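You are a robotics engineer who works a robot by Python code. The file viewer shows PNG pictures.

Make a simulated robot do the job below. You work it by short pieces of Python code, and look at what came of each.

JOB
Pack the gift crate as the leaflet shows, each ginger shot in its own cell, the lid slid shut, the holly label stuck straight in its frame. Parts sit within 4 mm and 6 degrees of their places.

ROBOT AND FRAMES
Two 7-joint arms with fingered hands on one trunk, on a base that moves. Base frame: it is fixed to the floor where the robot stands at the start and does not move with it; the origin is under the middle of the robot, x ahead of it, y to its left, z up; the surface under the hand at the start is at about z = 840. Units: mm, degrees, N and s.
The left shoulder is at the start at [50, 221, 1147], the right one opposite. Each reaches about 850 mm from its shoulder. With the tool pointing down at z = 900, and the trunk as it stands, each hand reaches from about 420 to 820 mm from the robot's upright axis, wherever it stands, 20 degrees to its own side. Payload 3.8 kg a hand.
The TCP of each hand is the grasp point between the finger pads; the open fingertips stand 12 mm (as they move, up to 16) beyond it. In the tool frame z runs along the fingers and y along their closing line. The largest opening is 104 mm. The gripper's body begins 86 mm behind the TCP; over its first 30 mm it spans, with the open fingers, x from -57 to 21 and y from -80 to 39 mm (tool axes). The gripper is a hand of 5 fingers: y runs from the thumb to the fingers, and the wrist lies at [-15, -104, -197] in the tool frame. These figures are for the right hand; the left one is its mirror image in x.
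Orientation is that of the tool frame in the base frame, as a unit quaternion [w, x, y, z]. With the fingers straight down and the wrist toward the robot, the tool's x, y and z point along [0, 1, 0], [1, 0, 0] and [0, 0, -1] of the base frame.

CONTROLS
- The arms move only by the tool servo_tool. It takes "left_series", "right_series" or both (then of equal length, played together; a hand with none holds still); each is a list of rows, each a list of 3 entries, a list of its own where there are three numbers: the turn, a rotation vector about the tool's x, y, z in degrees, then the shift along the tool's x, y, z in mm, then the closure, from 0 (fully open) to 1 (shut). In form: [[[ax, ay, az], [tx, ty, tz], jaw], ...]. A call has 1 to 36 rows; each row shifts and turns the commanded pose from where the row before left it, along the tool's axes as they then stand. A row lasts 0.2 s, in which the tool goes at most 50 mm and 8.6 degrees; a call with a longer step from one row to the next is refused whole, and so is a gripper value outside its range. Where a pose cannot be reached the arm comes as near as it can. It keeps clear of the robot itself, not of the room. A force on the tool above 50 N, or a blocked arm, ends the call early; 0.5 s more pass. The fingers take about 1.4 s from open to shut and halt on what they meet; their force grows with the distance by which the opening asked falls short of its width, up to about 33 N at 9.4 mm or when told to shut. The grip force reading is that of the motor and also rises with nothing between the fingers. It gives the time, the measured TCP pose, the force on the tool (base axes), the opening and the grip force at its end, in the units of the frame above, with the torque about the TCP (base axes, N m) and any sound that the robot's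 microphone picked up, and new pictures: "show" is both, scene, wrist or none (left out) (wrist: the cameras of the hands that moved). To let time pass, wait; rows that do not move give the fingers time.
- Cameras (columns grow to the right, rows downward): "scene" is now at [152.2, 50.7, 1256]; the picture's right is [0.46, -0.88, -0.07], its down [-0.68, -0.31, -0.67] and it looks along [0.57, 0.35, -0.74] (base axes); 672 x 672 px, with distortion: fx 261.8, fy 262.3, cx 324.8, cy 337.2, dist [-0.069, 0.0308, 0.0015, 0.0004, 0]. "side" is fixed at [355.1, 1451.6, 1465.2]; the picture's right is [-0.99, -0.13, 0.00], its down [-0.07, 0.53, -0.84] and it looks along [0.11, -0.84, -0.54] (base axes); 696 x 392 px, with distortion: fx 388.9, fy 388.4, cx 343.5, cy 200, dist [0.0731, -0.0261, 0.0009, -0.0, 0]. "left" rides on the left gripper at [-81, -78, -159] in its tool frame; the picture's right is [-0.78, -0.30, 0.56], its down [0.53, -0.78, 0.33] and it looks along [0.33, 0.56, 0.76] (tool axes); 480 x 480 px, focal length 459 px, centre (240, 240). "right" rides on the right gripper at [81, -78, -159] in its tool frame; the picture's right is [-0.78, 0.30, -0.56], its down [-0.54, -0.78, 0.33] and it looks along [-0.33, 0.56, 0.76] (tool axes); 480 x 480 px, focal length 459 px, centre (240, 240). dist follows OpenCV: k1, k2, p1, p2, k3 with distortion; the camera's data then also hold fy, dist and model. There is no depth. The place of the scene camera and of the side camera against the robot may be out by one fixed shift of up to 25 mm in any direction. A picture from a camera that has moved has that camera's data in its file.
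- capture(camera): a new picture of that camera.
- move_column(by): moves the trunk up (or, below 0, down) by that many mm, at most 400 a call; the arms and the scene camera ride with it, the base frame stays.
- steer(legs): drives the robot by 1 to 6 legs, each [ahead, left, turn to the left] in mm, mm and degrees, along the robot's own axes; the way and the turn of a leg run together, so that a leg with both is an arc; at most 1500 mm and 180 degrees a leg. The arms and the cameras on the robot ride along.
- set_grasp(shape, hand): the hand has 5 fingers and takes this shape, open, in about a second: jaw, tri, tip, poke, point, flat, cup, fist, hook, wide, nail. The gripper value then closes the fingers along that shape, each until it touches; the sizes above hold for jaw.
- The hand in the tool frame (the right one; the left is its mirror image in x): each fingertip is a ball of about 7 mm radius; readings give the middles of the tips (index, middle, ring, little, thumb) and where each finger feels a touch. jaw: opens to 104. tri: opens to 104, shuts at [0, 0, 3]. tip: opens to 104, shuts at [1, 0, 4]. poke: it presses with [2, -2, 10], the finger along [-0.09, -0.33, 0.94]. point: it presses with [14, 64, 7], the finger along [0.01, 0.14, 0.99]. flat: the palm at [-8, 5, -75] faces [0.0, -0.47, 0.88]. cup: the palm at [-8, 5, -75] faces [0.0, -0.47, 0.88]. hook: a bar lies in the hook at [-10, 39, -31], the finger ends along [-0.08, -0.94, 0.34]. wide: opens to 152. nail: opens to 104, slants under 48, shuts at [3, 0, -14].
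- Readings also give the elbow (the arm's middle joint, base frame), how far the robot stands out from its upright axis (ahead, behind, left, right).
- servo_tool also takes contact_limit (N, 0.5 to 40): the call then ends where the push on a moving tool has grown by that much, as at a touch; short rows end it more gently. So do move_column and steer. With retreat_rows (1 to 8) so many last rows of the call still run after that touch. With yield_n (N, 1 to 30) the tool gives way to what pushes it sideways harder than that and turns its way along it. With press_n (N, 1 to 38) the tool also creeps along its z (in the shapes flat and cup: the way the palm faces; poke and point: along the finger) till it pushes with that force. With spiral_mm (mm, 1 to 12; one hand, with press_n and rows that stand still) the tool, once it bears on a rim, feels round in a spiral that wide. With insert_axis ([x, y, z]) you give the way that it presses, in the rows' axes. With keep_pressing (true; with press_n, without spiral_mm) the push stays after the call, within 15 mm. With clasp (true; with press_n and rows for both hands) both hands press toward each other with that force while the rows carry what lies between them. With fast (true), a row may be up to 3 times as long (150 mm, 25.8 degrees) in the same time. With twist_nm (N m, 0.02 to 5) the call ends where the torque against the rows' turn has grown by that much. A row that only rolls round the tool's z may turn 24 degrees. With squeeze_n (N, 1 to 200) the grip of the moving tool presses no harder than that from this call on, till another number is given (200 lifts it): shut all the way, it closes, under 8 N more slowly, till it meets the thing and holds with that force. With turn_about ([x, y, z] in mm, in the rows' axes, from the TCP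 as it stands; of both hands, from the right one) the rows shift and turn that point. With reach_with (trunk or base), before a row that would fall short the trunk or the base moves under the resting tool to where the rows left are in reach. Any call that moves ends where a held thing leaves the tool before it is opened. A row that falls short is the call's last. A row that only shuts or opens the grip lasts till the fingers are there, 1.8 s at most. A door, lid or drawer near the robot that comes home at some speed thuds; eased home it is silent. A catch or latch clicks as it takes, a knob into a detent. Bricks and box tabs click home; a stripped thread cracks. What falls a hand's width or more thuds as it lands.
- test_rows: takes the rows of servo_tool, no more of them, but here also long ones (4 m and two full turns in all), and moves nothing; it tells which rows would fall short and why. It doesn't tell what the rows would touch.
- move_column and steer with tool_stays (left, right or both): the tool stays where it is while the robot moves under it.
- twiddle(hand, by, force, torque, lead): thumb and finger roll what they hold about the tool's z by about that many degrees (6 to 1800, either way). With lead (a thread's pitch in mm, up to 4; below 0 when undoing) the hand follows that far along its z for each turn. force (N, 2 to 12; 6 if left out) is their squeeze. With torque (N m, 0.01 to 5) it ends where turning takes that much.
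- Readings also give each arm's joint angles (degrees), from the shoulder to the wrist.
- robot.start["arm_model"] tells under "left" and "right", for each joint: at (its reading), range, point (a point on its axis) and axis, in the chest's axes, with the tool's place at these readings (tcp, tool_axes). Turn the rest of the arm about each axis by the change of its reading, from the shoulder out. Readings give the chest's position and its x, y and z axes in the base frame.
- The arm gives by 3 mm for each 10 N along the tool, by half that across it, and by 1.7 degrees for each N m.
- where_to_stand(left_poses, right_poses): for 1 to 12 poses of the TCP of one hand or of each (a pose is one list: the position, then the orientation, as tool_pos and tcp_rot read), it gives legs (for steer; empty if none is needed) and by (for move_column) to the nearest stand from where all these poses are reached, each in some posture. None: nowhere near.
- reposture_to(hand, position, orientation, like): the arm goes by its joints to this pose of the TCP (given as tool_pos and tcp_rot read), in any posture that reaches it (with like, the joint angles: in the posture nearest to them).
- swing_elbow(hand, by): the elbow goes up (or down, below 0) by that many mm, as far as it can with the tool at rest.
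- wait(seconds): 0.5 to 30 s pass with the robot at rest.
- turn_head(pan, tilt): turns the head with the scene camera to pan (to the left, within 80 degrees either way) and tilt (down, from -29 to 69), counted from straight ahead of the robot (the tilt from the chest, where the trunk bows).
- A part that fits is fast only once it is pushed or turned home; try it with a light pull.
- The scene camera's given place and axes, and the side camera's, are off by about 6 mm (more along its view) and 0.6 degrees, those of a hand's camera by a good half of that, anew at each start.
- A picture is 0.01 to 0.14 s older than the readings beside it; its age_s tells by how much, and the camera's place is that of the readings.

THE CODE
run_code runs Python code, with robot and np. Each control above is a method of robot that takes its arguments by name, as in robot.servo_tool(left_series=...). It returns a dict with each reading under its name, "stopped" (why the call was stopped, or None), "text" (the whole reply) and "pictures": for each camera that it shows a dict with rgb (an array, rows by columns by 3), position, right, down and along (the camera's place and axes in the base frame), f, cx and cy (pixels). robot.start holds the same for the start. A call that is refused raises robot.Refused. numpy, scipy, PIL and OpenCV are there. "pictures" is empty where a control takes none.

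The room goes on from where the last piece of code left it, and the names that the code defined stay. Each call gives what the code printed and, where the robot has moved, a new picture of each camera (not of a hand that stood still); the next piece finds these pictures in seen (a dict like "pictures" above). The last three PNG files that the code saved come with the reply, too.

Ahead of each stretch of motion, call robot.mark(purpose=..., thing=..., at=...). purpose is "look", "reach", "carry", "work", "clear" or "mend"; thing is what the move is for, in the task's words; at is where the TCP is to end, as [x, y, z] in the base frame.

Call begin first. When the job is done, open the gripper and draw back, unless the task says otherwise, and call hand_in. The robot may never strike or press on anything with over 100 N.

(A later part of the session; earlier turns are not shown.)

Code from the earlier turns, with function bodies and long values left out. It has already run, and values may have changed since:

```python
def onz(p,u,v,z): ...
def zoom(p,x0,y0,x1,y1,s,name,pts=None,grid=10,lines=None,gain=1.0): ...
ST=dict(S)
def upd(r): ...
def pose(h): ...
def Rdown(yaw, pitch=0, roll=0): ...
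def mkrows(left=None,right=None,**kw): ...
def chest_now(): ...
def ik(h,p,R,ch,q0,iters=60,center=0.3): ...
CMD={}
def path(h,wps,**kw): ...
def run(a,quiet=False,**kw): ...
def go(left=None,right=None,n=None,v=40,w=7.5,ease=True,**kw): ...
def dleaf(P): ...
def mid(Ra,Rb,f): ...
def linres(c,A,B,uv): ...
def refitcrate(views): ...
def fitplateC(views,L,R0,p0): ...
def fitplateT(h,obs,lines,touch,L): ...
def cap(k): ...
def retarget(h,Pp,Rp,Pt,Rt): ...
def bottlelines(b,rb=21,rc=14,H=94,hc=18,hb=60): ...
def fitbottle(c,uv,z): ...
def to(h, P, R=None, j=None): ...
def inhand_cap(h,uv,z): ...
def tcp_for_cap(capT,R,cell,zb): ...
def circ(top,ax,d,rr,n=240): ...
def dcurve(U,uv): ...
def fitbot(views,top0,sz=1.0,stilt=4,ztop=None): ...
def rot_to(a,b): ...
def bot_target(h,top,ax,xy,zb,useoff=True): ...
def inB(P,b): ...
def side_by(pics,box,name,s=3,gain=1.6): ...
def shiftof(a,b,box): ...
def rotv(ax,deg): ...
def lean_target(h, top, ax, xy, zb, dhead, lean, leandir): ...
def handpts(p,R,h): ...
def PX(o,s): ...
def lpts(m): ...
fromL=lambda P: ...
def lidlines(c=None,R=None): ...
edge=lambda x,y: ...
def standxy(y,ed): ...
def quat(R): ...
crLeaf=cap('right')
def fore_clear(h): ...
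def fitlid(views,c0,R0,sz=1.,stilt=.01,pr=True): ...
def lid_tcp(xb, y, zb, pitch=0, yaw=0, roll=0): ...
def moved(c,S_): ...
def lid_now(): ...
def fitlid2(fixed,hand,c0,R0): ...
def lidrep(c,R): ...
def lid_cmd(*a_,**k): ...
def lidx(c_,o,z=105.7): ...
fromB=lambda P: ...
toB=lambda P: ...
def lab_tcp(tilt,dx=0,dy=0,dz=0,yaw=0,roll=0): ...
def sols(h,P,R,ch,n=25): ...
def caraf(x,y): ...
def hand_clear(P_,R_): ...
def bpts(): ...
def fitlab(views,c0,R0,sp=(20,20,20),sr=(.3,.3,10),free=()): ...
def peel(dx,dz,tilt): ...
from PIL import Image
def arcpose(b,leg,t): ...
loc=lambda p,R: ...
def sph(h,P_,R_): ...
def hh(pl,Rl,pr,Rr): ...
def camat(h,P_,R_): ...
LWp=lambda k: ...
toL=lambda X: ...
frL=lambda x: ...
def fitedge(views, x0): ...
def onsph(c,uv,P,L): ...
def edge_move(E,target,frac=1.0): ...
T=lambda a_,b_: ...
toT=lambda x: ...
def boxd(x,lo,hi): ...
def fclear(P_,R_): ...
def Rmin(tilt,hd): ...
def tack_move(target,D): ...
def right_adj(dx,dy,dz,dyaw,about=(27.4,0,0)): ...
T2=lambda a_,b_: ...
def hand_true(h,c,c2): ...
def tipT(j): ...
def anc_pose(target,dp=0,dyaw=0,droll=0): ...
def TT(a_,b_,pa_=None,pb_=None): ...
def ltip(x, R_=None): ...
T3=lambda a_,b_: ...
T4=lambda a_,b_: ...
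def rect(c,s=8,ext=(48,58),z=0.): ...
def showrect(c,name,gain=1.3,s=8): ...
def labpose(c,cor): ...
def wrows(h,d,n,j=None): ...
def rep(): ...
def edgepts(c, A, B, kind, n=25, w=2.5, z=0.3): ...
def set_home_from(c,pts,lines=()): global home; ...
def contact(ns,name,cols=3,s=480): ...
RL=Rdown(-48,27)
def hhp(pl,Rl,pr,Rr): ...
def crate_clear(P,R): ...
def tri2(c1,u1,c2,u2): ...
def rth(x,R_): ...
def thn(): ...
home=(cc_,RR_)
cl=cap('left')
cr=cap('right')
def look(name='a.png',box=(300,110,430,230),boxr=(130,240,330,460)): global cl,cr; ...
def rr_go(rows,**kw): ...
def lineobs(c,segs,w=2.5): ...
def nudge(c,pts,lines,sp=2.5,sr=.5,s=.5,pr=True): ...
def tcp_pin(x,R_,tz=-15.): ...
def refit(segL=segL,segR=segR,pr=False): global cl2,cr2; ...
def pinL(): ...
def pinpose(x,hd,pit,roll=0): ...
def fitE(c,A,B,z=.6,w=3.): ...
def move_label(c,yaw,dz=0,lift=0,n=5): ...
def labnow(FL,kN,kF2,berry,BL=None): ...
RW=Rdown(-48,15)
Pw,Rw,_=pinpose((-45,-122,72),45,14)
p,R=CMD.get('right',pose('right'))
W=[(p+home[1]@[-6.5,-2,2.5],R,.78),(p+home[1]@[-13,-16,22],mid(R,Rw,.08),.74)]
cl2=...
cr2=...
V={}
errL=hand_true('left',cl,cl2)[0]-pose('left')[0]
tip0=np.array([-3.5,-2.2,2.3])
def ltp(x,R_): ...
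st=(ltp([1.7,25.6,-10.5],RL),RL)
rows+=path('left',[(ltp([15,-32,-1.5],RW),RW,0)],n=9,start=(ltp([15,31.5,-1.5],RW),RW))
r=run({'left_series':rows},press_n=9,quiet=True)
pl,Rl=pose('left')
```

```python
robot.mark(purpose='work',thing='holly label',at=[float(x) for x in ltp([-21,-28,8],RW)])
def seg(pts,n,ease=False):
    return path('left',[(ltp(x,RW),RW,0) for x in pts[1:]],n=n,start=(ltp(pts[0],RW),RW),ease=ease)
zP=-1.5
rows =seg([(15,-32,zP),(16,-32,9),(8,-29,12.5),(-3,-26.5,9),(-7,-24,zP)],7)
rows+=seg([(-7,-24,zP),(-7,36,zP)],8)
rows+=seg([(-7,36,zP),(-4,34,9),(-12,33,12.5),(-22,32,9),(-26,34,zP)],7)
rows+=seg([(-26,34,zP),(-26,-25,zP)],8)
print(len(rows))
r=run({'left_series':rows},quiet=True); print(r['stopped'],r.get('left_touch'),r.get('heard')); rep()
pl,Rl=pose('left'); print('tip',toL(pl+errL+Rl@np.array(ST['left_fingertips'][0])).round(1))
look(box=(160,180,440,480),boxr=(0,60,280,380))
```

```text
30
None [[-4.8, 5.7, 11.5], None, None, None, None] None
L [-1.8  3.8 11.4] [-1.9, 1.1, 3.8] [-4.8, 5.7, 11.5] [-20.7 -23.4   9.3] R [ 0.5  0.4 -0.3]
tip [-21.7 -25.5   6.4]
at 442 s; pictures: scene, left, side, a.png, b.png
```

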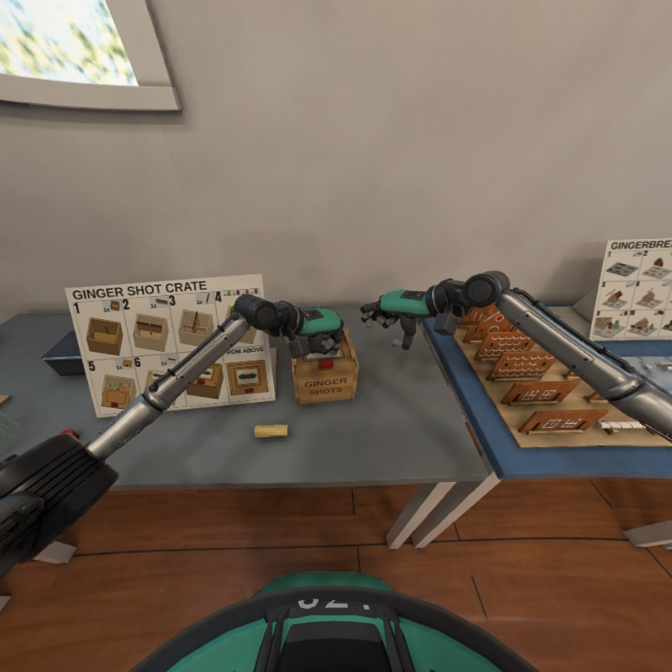

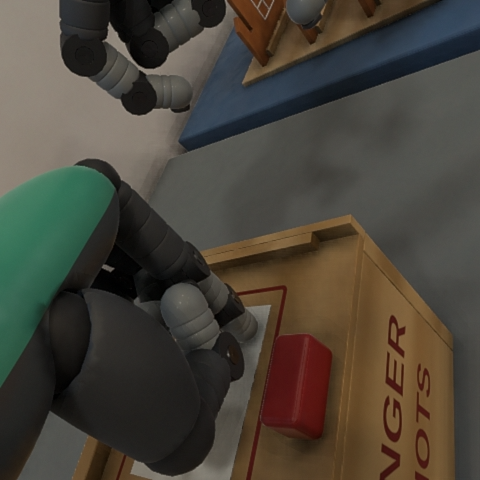

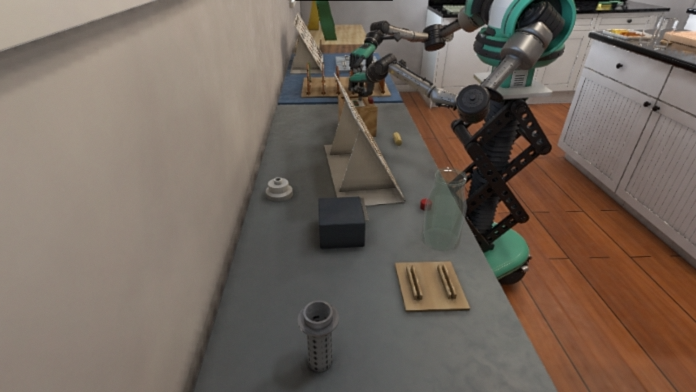

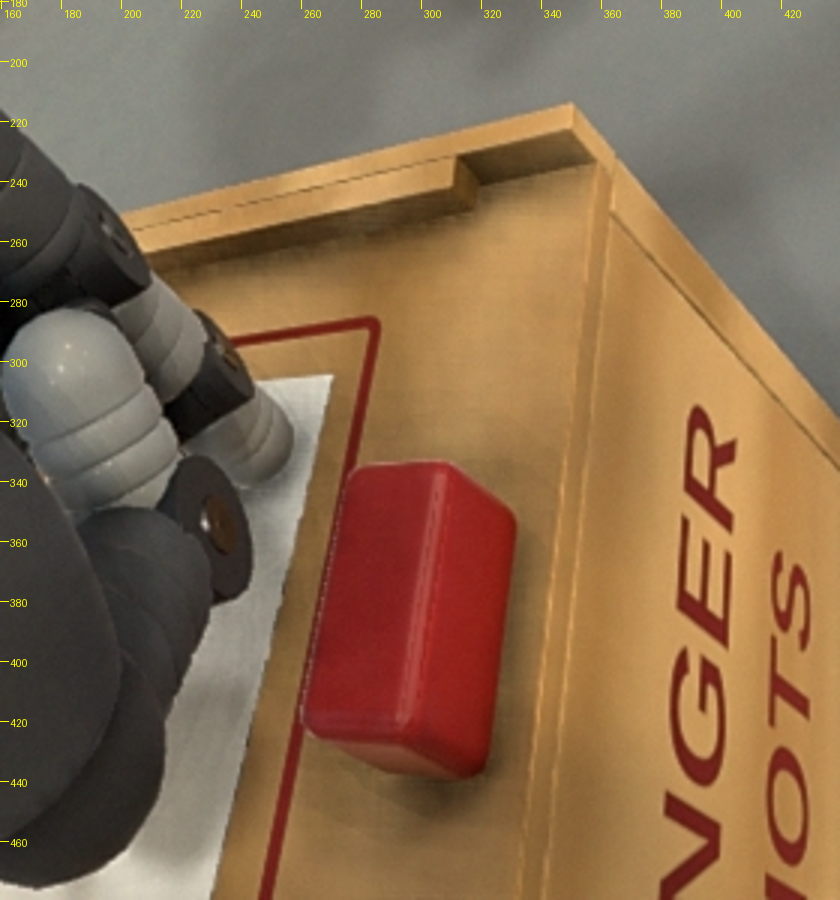

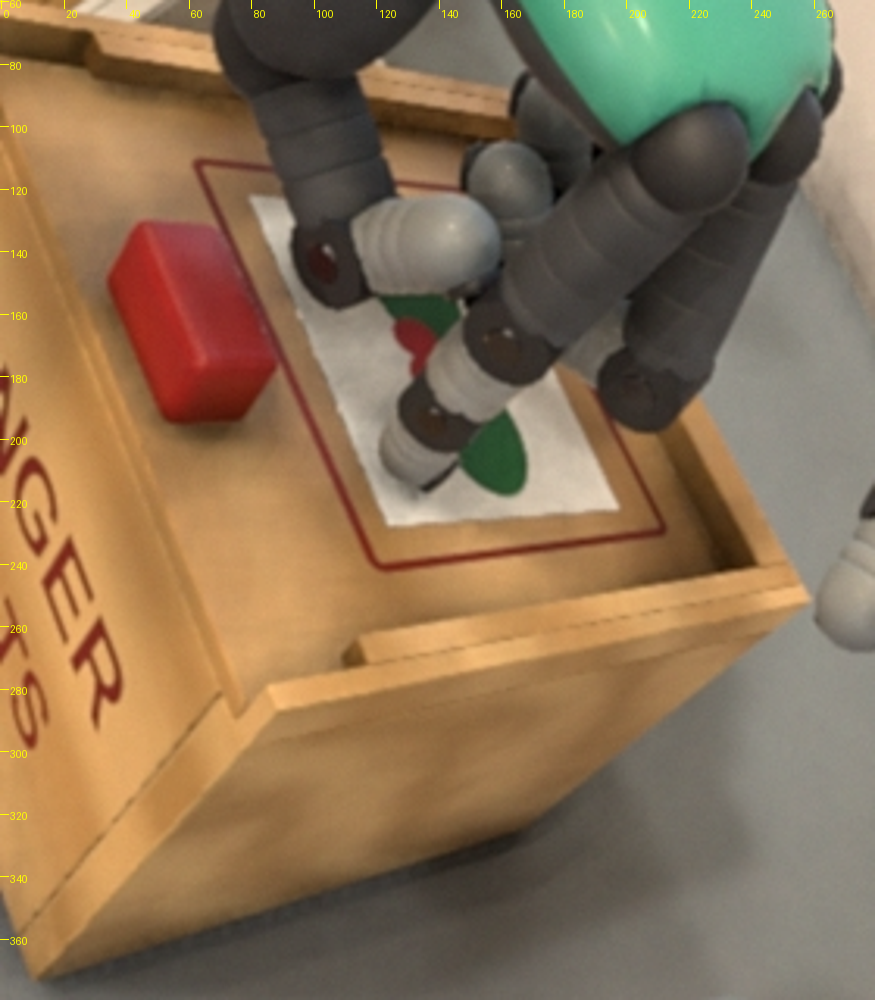

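```python
RE=Rdown(-35,15); Pe=ltp([-85,55,135],RE)
robot.mark(purpose='clear',thing='holly label',at=[float(x) for x in Pe])
rows=path('left',[(ltp([-24,-26,14],RW),RW,0),(ltp([-32,-14,55],RW),RW,0),(Pe,RE,0)],n=10,start=(ltp([-26,-25,zP],RW),RW))
A,a=sph('left',Pe,RE); print((dleaf(A)-a).min(), ik('left',Pe,RE,chest_now(),np.array(ST['left_joint angles']))[1:3])
r=run({'left_series':rows}); print(r.get('heard'))
cl=cap('left'); cr=cap('right'); cs=cap('scene')
zoom(cr,0,50,280,330,3.6,'a.png',gain=1.4,grid=10); zoom(cs,275,315,375,415,9,'b.png',gain=1.3)
```

```text
123.66127356144375 (np.float64(2.7084255231263083e-13), np.float64(20.24483162181886))
t 444.5 stopped None base [-58.2, -102.9, 8.7] chest [-74.9, -104.5, 1254.5]
left [392.3, 22.8, 1093.6] yaw -34.7 z [0.21, -0.148, -0.967] F [-0.3, -0.3, -0.8] w 0.0 g 0.0 q [40.8, 37.9, -31.7, 124.1, 52.6, -74.1, 11.8] el [74.1, 310.6, 1081.0]
   left joints allow a turn about the tool's z of [190.0, -70.0]
None
at 444 s; pictures: scene, left, side, a.png, b.png
```

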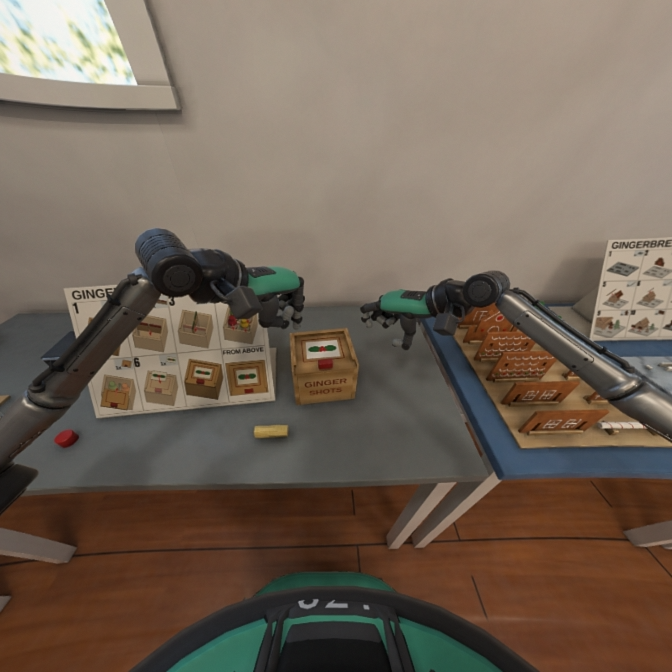

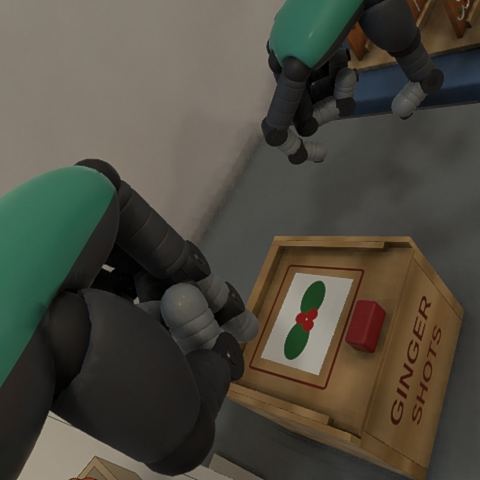

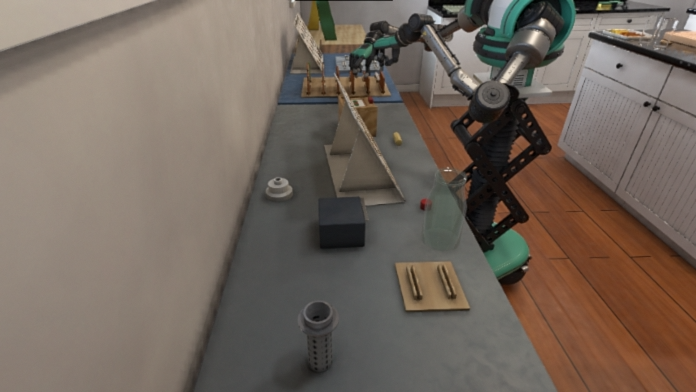

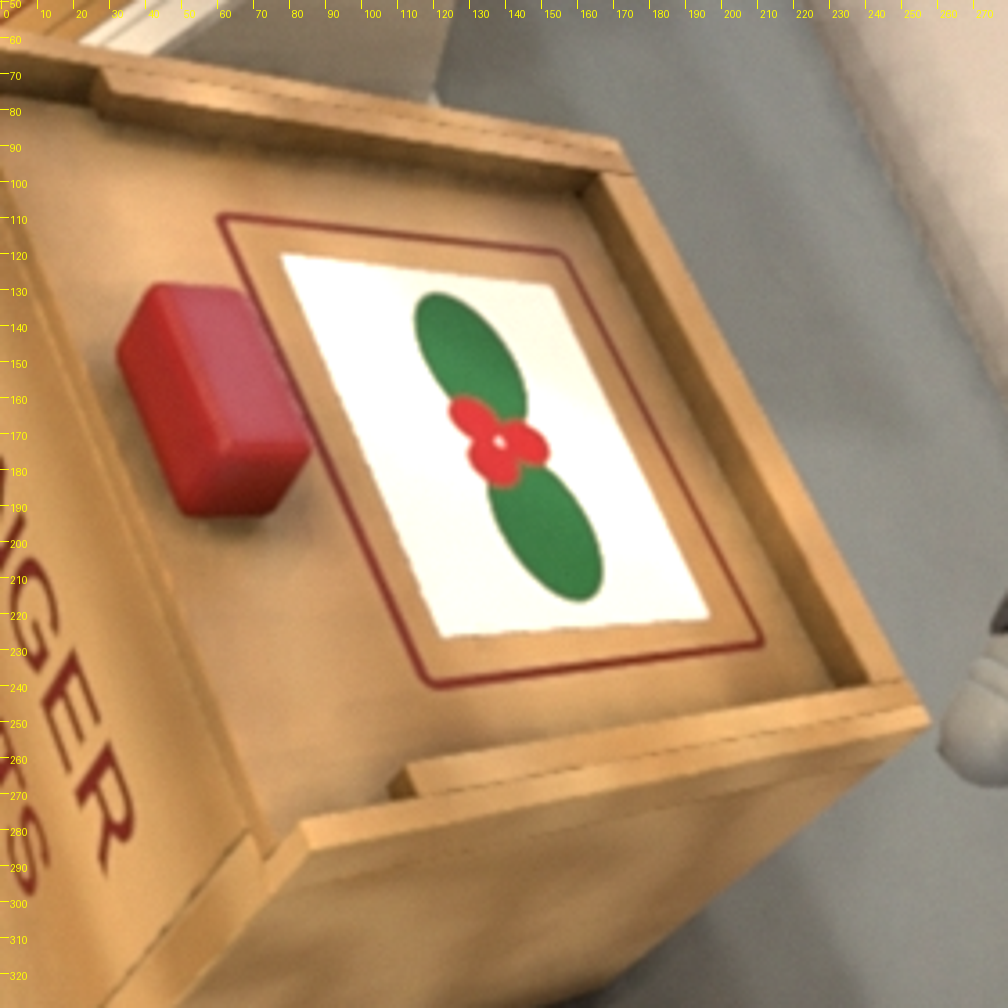

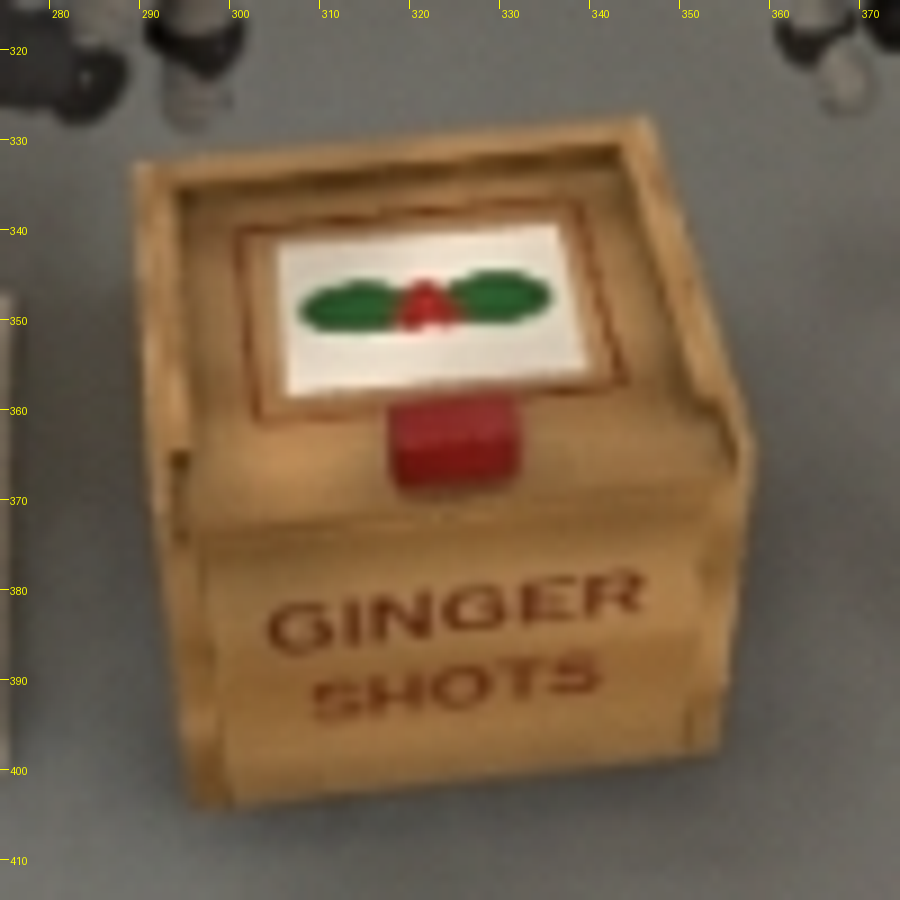

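```python
allseg=[('fFL','fFR',.05,.25),('fFL','fFR',.7,.94),('fFL','fBL',.08,.92),('fBL','fBR',.08,.92),('fFR','fBR',.08,.92)]
cr2=nudge(cr,{'fFL':(60,109.3),'fFR':(118.7,240.3),'fBR':(211.5,228),'fBL':(155.8,119.7)},[],4,1,pr=False); cr2=nudge(cr,{},lineobs(cr2,allseg),4,1,pr=False)
cl2=nudge(cl,{'fFL':(326,389),'fFR':(364,270),'fBR':(289,265.5)},[],4,1,pr=False)
for i in range(2): cl2=nudge(cl,{},lineobs(cl2,[('fFL','fFR',.05,.3),('fFL','fFR',.75,.94),('fFL','fBL',.08,.9),('fBL','fBR',.5,.92),('fFR','fBR',.08,.92)]),4,1,pr=i==1)
for nm,c in (('L',cl2),('R',cr2)):
    e={k:fitE(c,*ab,z=.5) for k,ab in dict(near=((-29.8,-33),(-27.8,33)),far=((26.3,-33),(28.3,33)),left=((-23,38),(23,36.6)),right=((-25,-37.6),(21,-39))).items()}
    print(nm,{k:(v[0].tolist(),float(v[1]),float(v[2])) for k,v in e.items()})
    print('  centre',((e['near'][0][0]+e['far'][0][0])/2).round(2),((e['left'][0][1]+e['right'][0][1])/2).round(2))
print('back wall foot',[toL(onz(cr2,*uv,home[0][2])).round(1) for uv in ((228.5,235),(159,106.5))])
print('lid front edge',[toL(onz(cr2,*uv,home[0][2])).round(1) for uv in ((76,285),(40,189))])
showrect(cr2,'a.png',gain=1.2); zoom(cl,220,220,480,480,3.8,'b.png',gain=1.7,grid=20)
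Image.fromarray(crLeaf['rgb']).resize((960,960),Image.BICUBIC).save('c.png')
```

```text
nudge [-0.13  0.92 -0.68  0.06  0.13  0.71] res [ 0.  -0.  -0.   0.  -0.   0.   0.1 -0.   0.1  0.1 -0.  -0.2 -0.1  0.2 -0.1 -0.   0.1  0.   0.  -0.1]
L {'near': ([-29.24, 0.01], 88.23, 0.31), 'far': ([27.07, 0.01], 88.04, 0.26), 'left': ([-0.0, 37.25], -1.52, 0.22), 'right': ([-2.0, -38.44], -1.7, 0.25)}
  centre -1.08 -0.59
R {'near': ([-29.24, 0.01], 88.36, 0.08), 'far': ([27.07, 0.01], 88.37, 0.13), 'left': ([-0.0, 37.24], -1.55, 0.15), 'right': ([-2.01, -38.73], -1.69, 0.22)}
  centre -1.08 -0.74
back wall foot [array([ 47.9, -52.4,  -0. ]), array([45.9, 59.6,  0. ])]
lid front edge [array([-68.8, -66.7,  -0. ]), array([-67.4, -11.2,  -0. ])]
at 444 s; pictures: a.png, b.png, c.png
```

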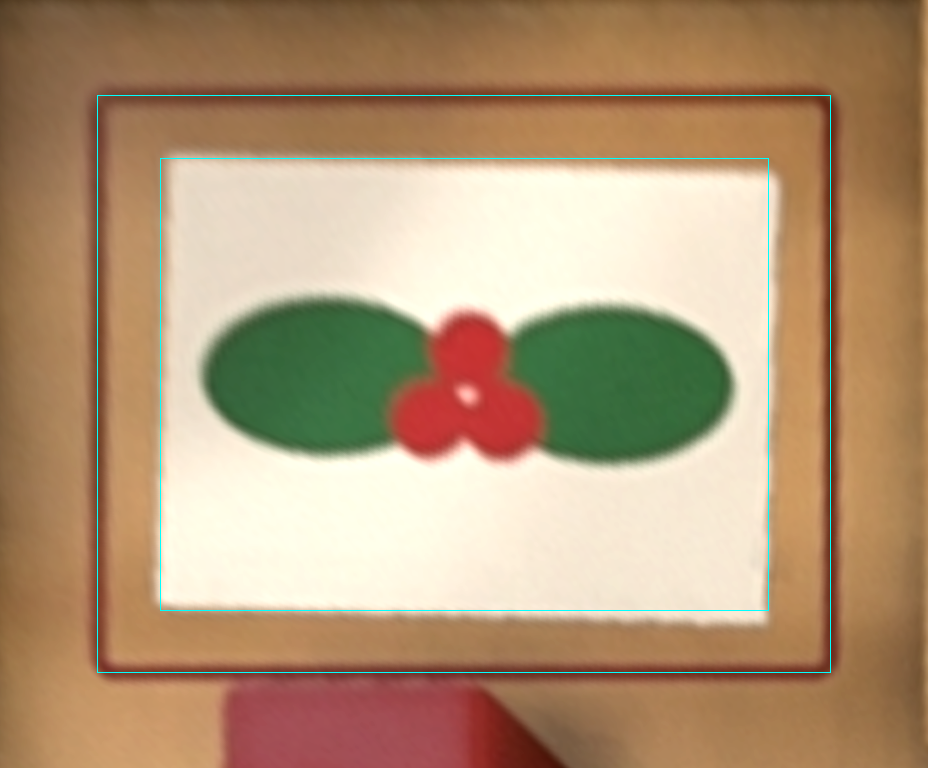

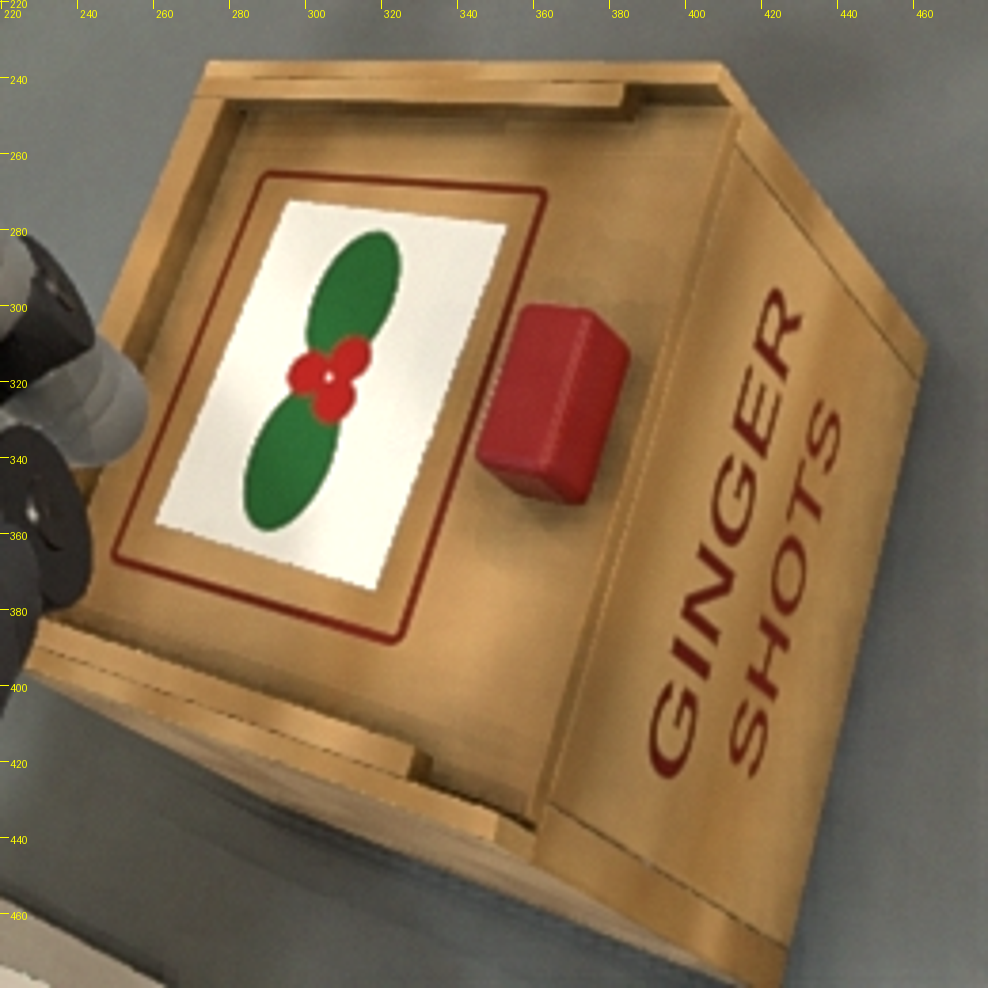

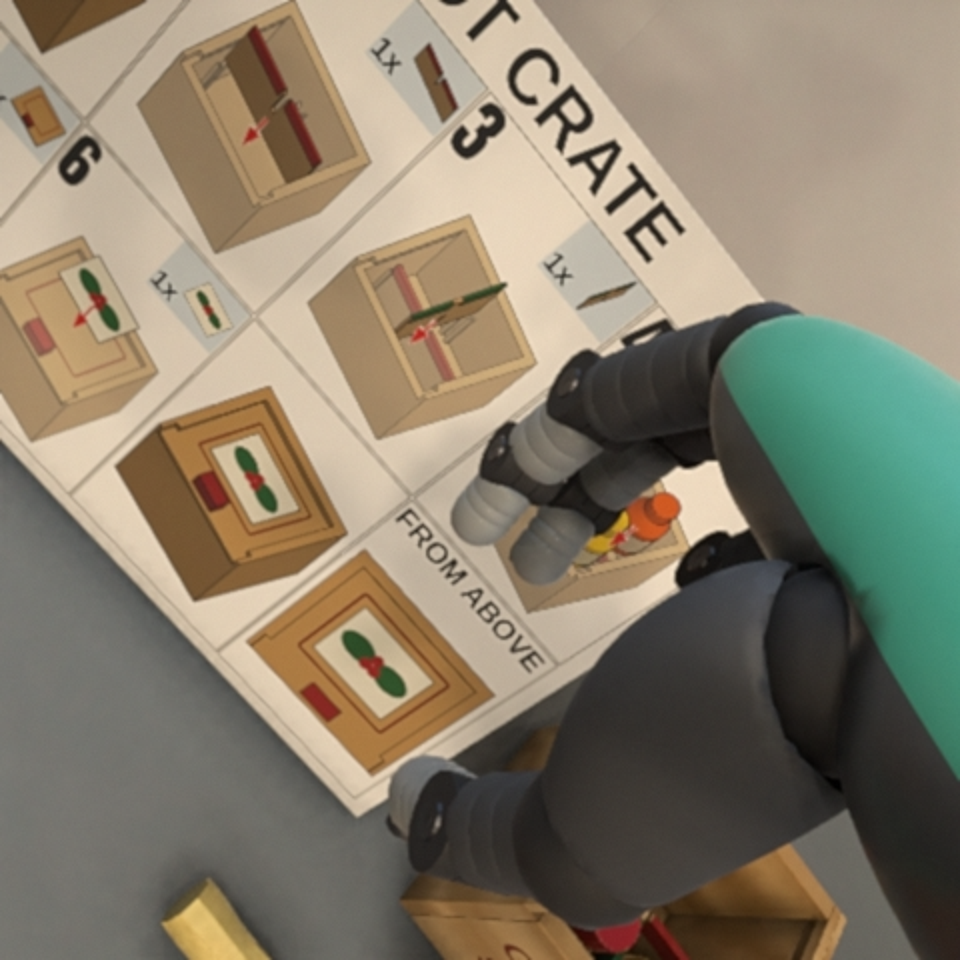

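```python
p,R=CMD.get('right',pose('right')); Pf=np.array([435.,-195,1075]); Rf=Rdown(45,14)
robot.mark(purpose='clear',thing='gift crate',at=[float(x) for x in Pf])
print(ik('right',Pf,Rf,chest_now(),np.array(ST['right_joint angles']))[1:3])
go(right=[(Pf,Rf,0.)],n=5)
r=upd(robot.set_grasp(shape='jaw',hand='left')); print(r['stopped'],r['left_width'],r['right_width'],r.get('heard'))
cs=cap('scene'); zoom(cs,40,240,440,480,2.6,'a.png',gain=1.2,grid=0)
cl=cap('left'); zoom(cl,200,200,480,480,3.5,'b.png',gain=1.7,grid=0)
```

```text
(np.float64(5.679391184232313e-13), np.float64(19.689229821688002))
t 446.6 stopped None base [-58.1, -102.9, 8.7] chest [-74.9, -104.4, 1254.5]
right [434.3, -199.0, 1076.8] yaw 45.2 z [0.164, 0.173, -0.971] F [-1.0, -0.1, 0.3] w 97.1 g 0.1 q [36.3, 63.3, -29.1, 124.2, 67.2, -57.9, 10.5] el [134.5, -553.7, 1147.6]
   right joints allow a turn about the tool's z of [140.0, -190.0]
None 96.1 97.1 None
at 448 s; pictures: scene, right, left, side, a.png, b.png
```

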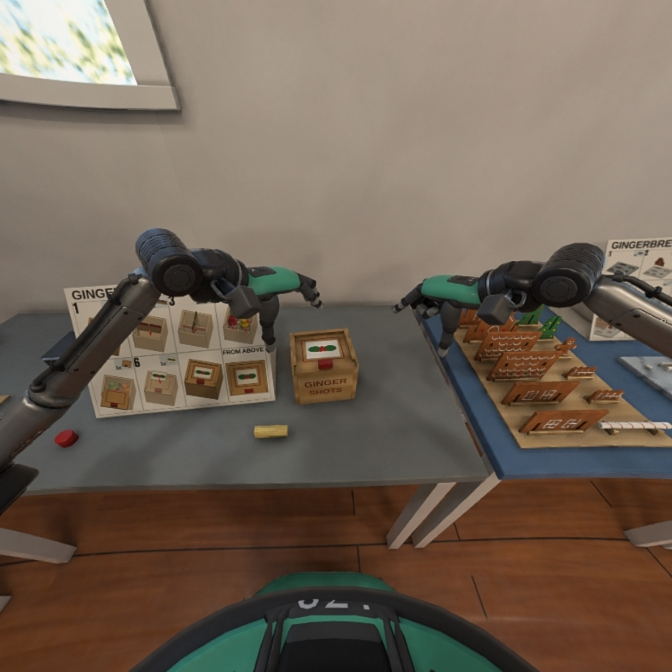

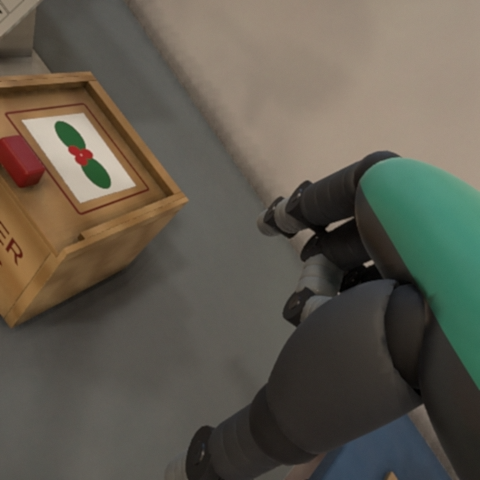

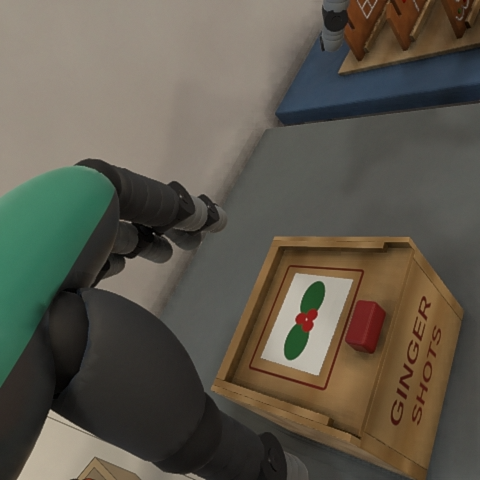

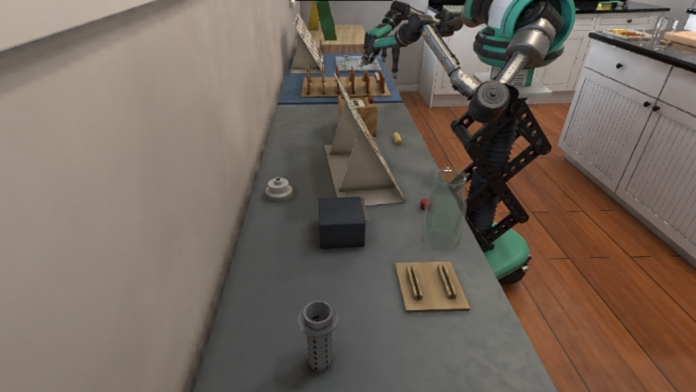

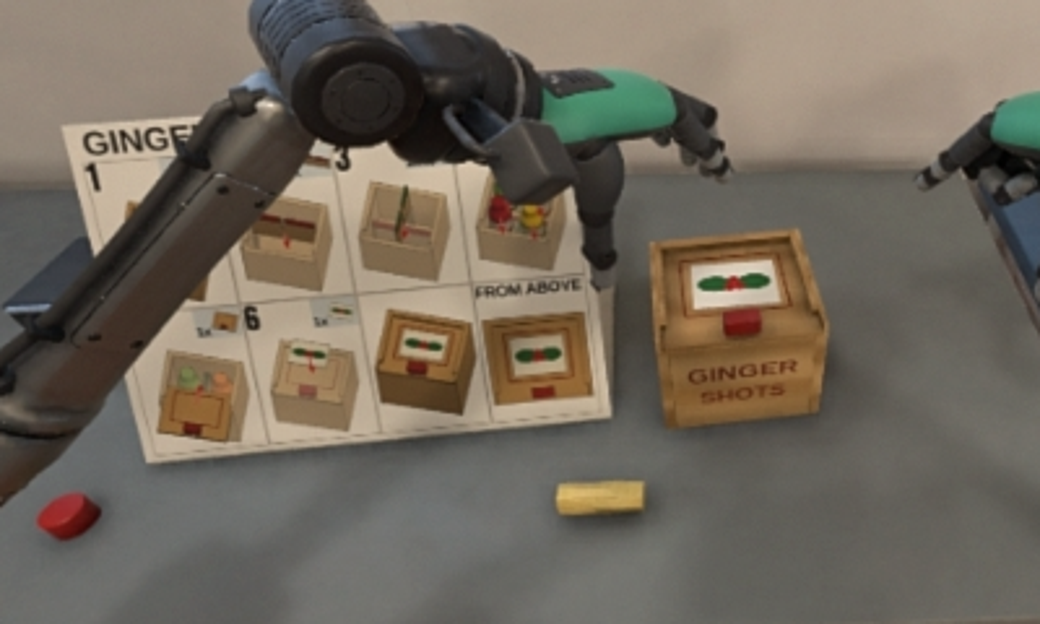

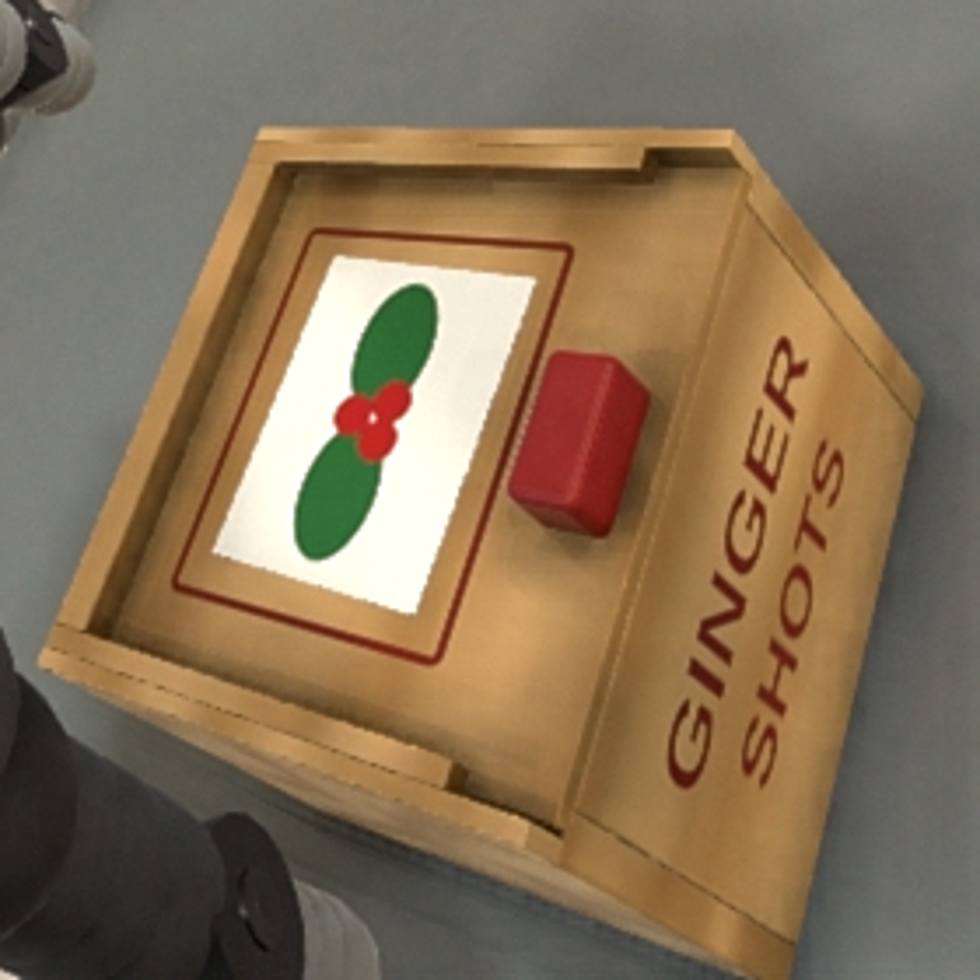

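Request:
hand_in()

```text
Handed in.
```

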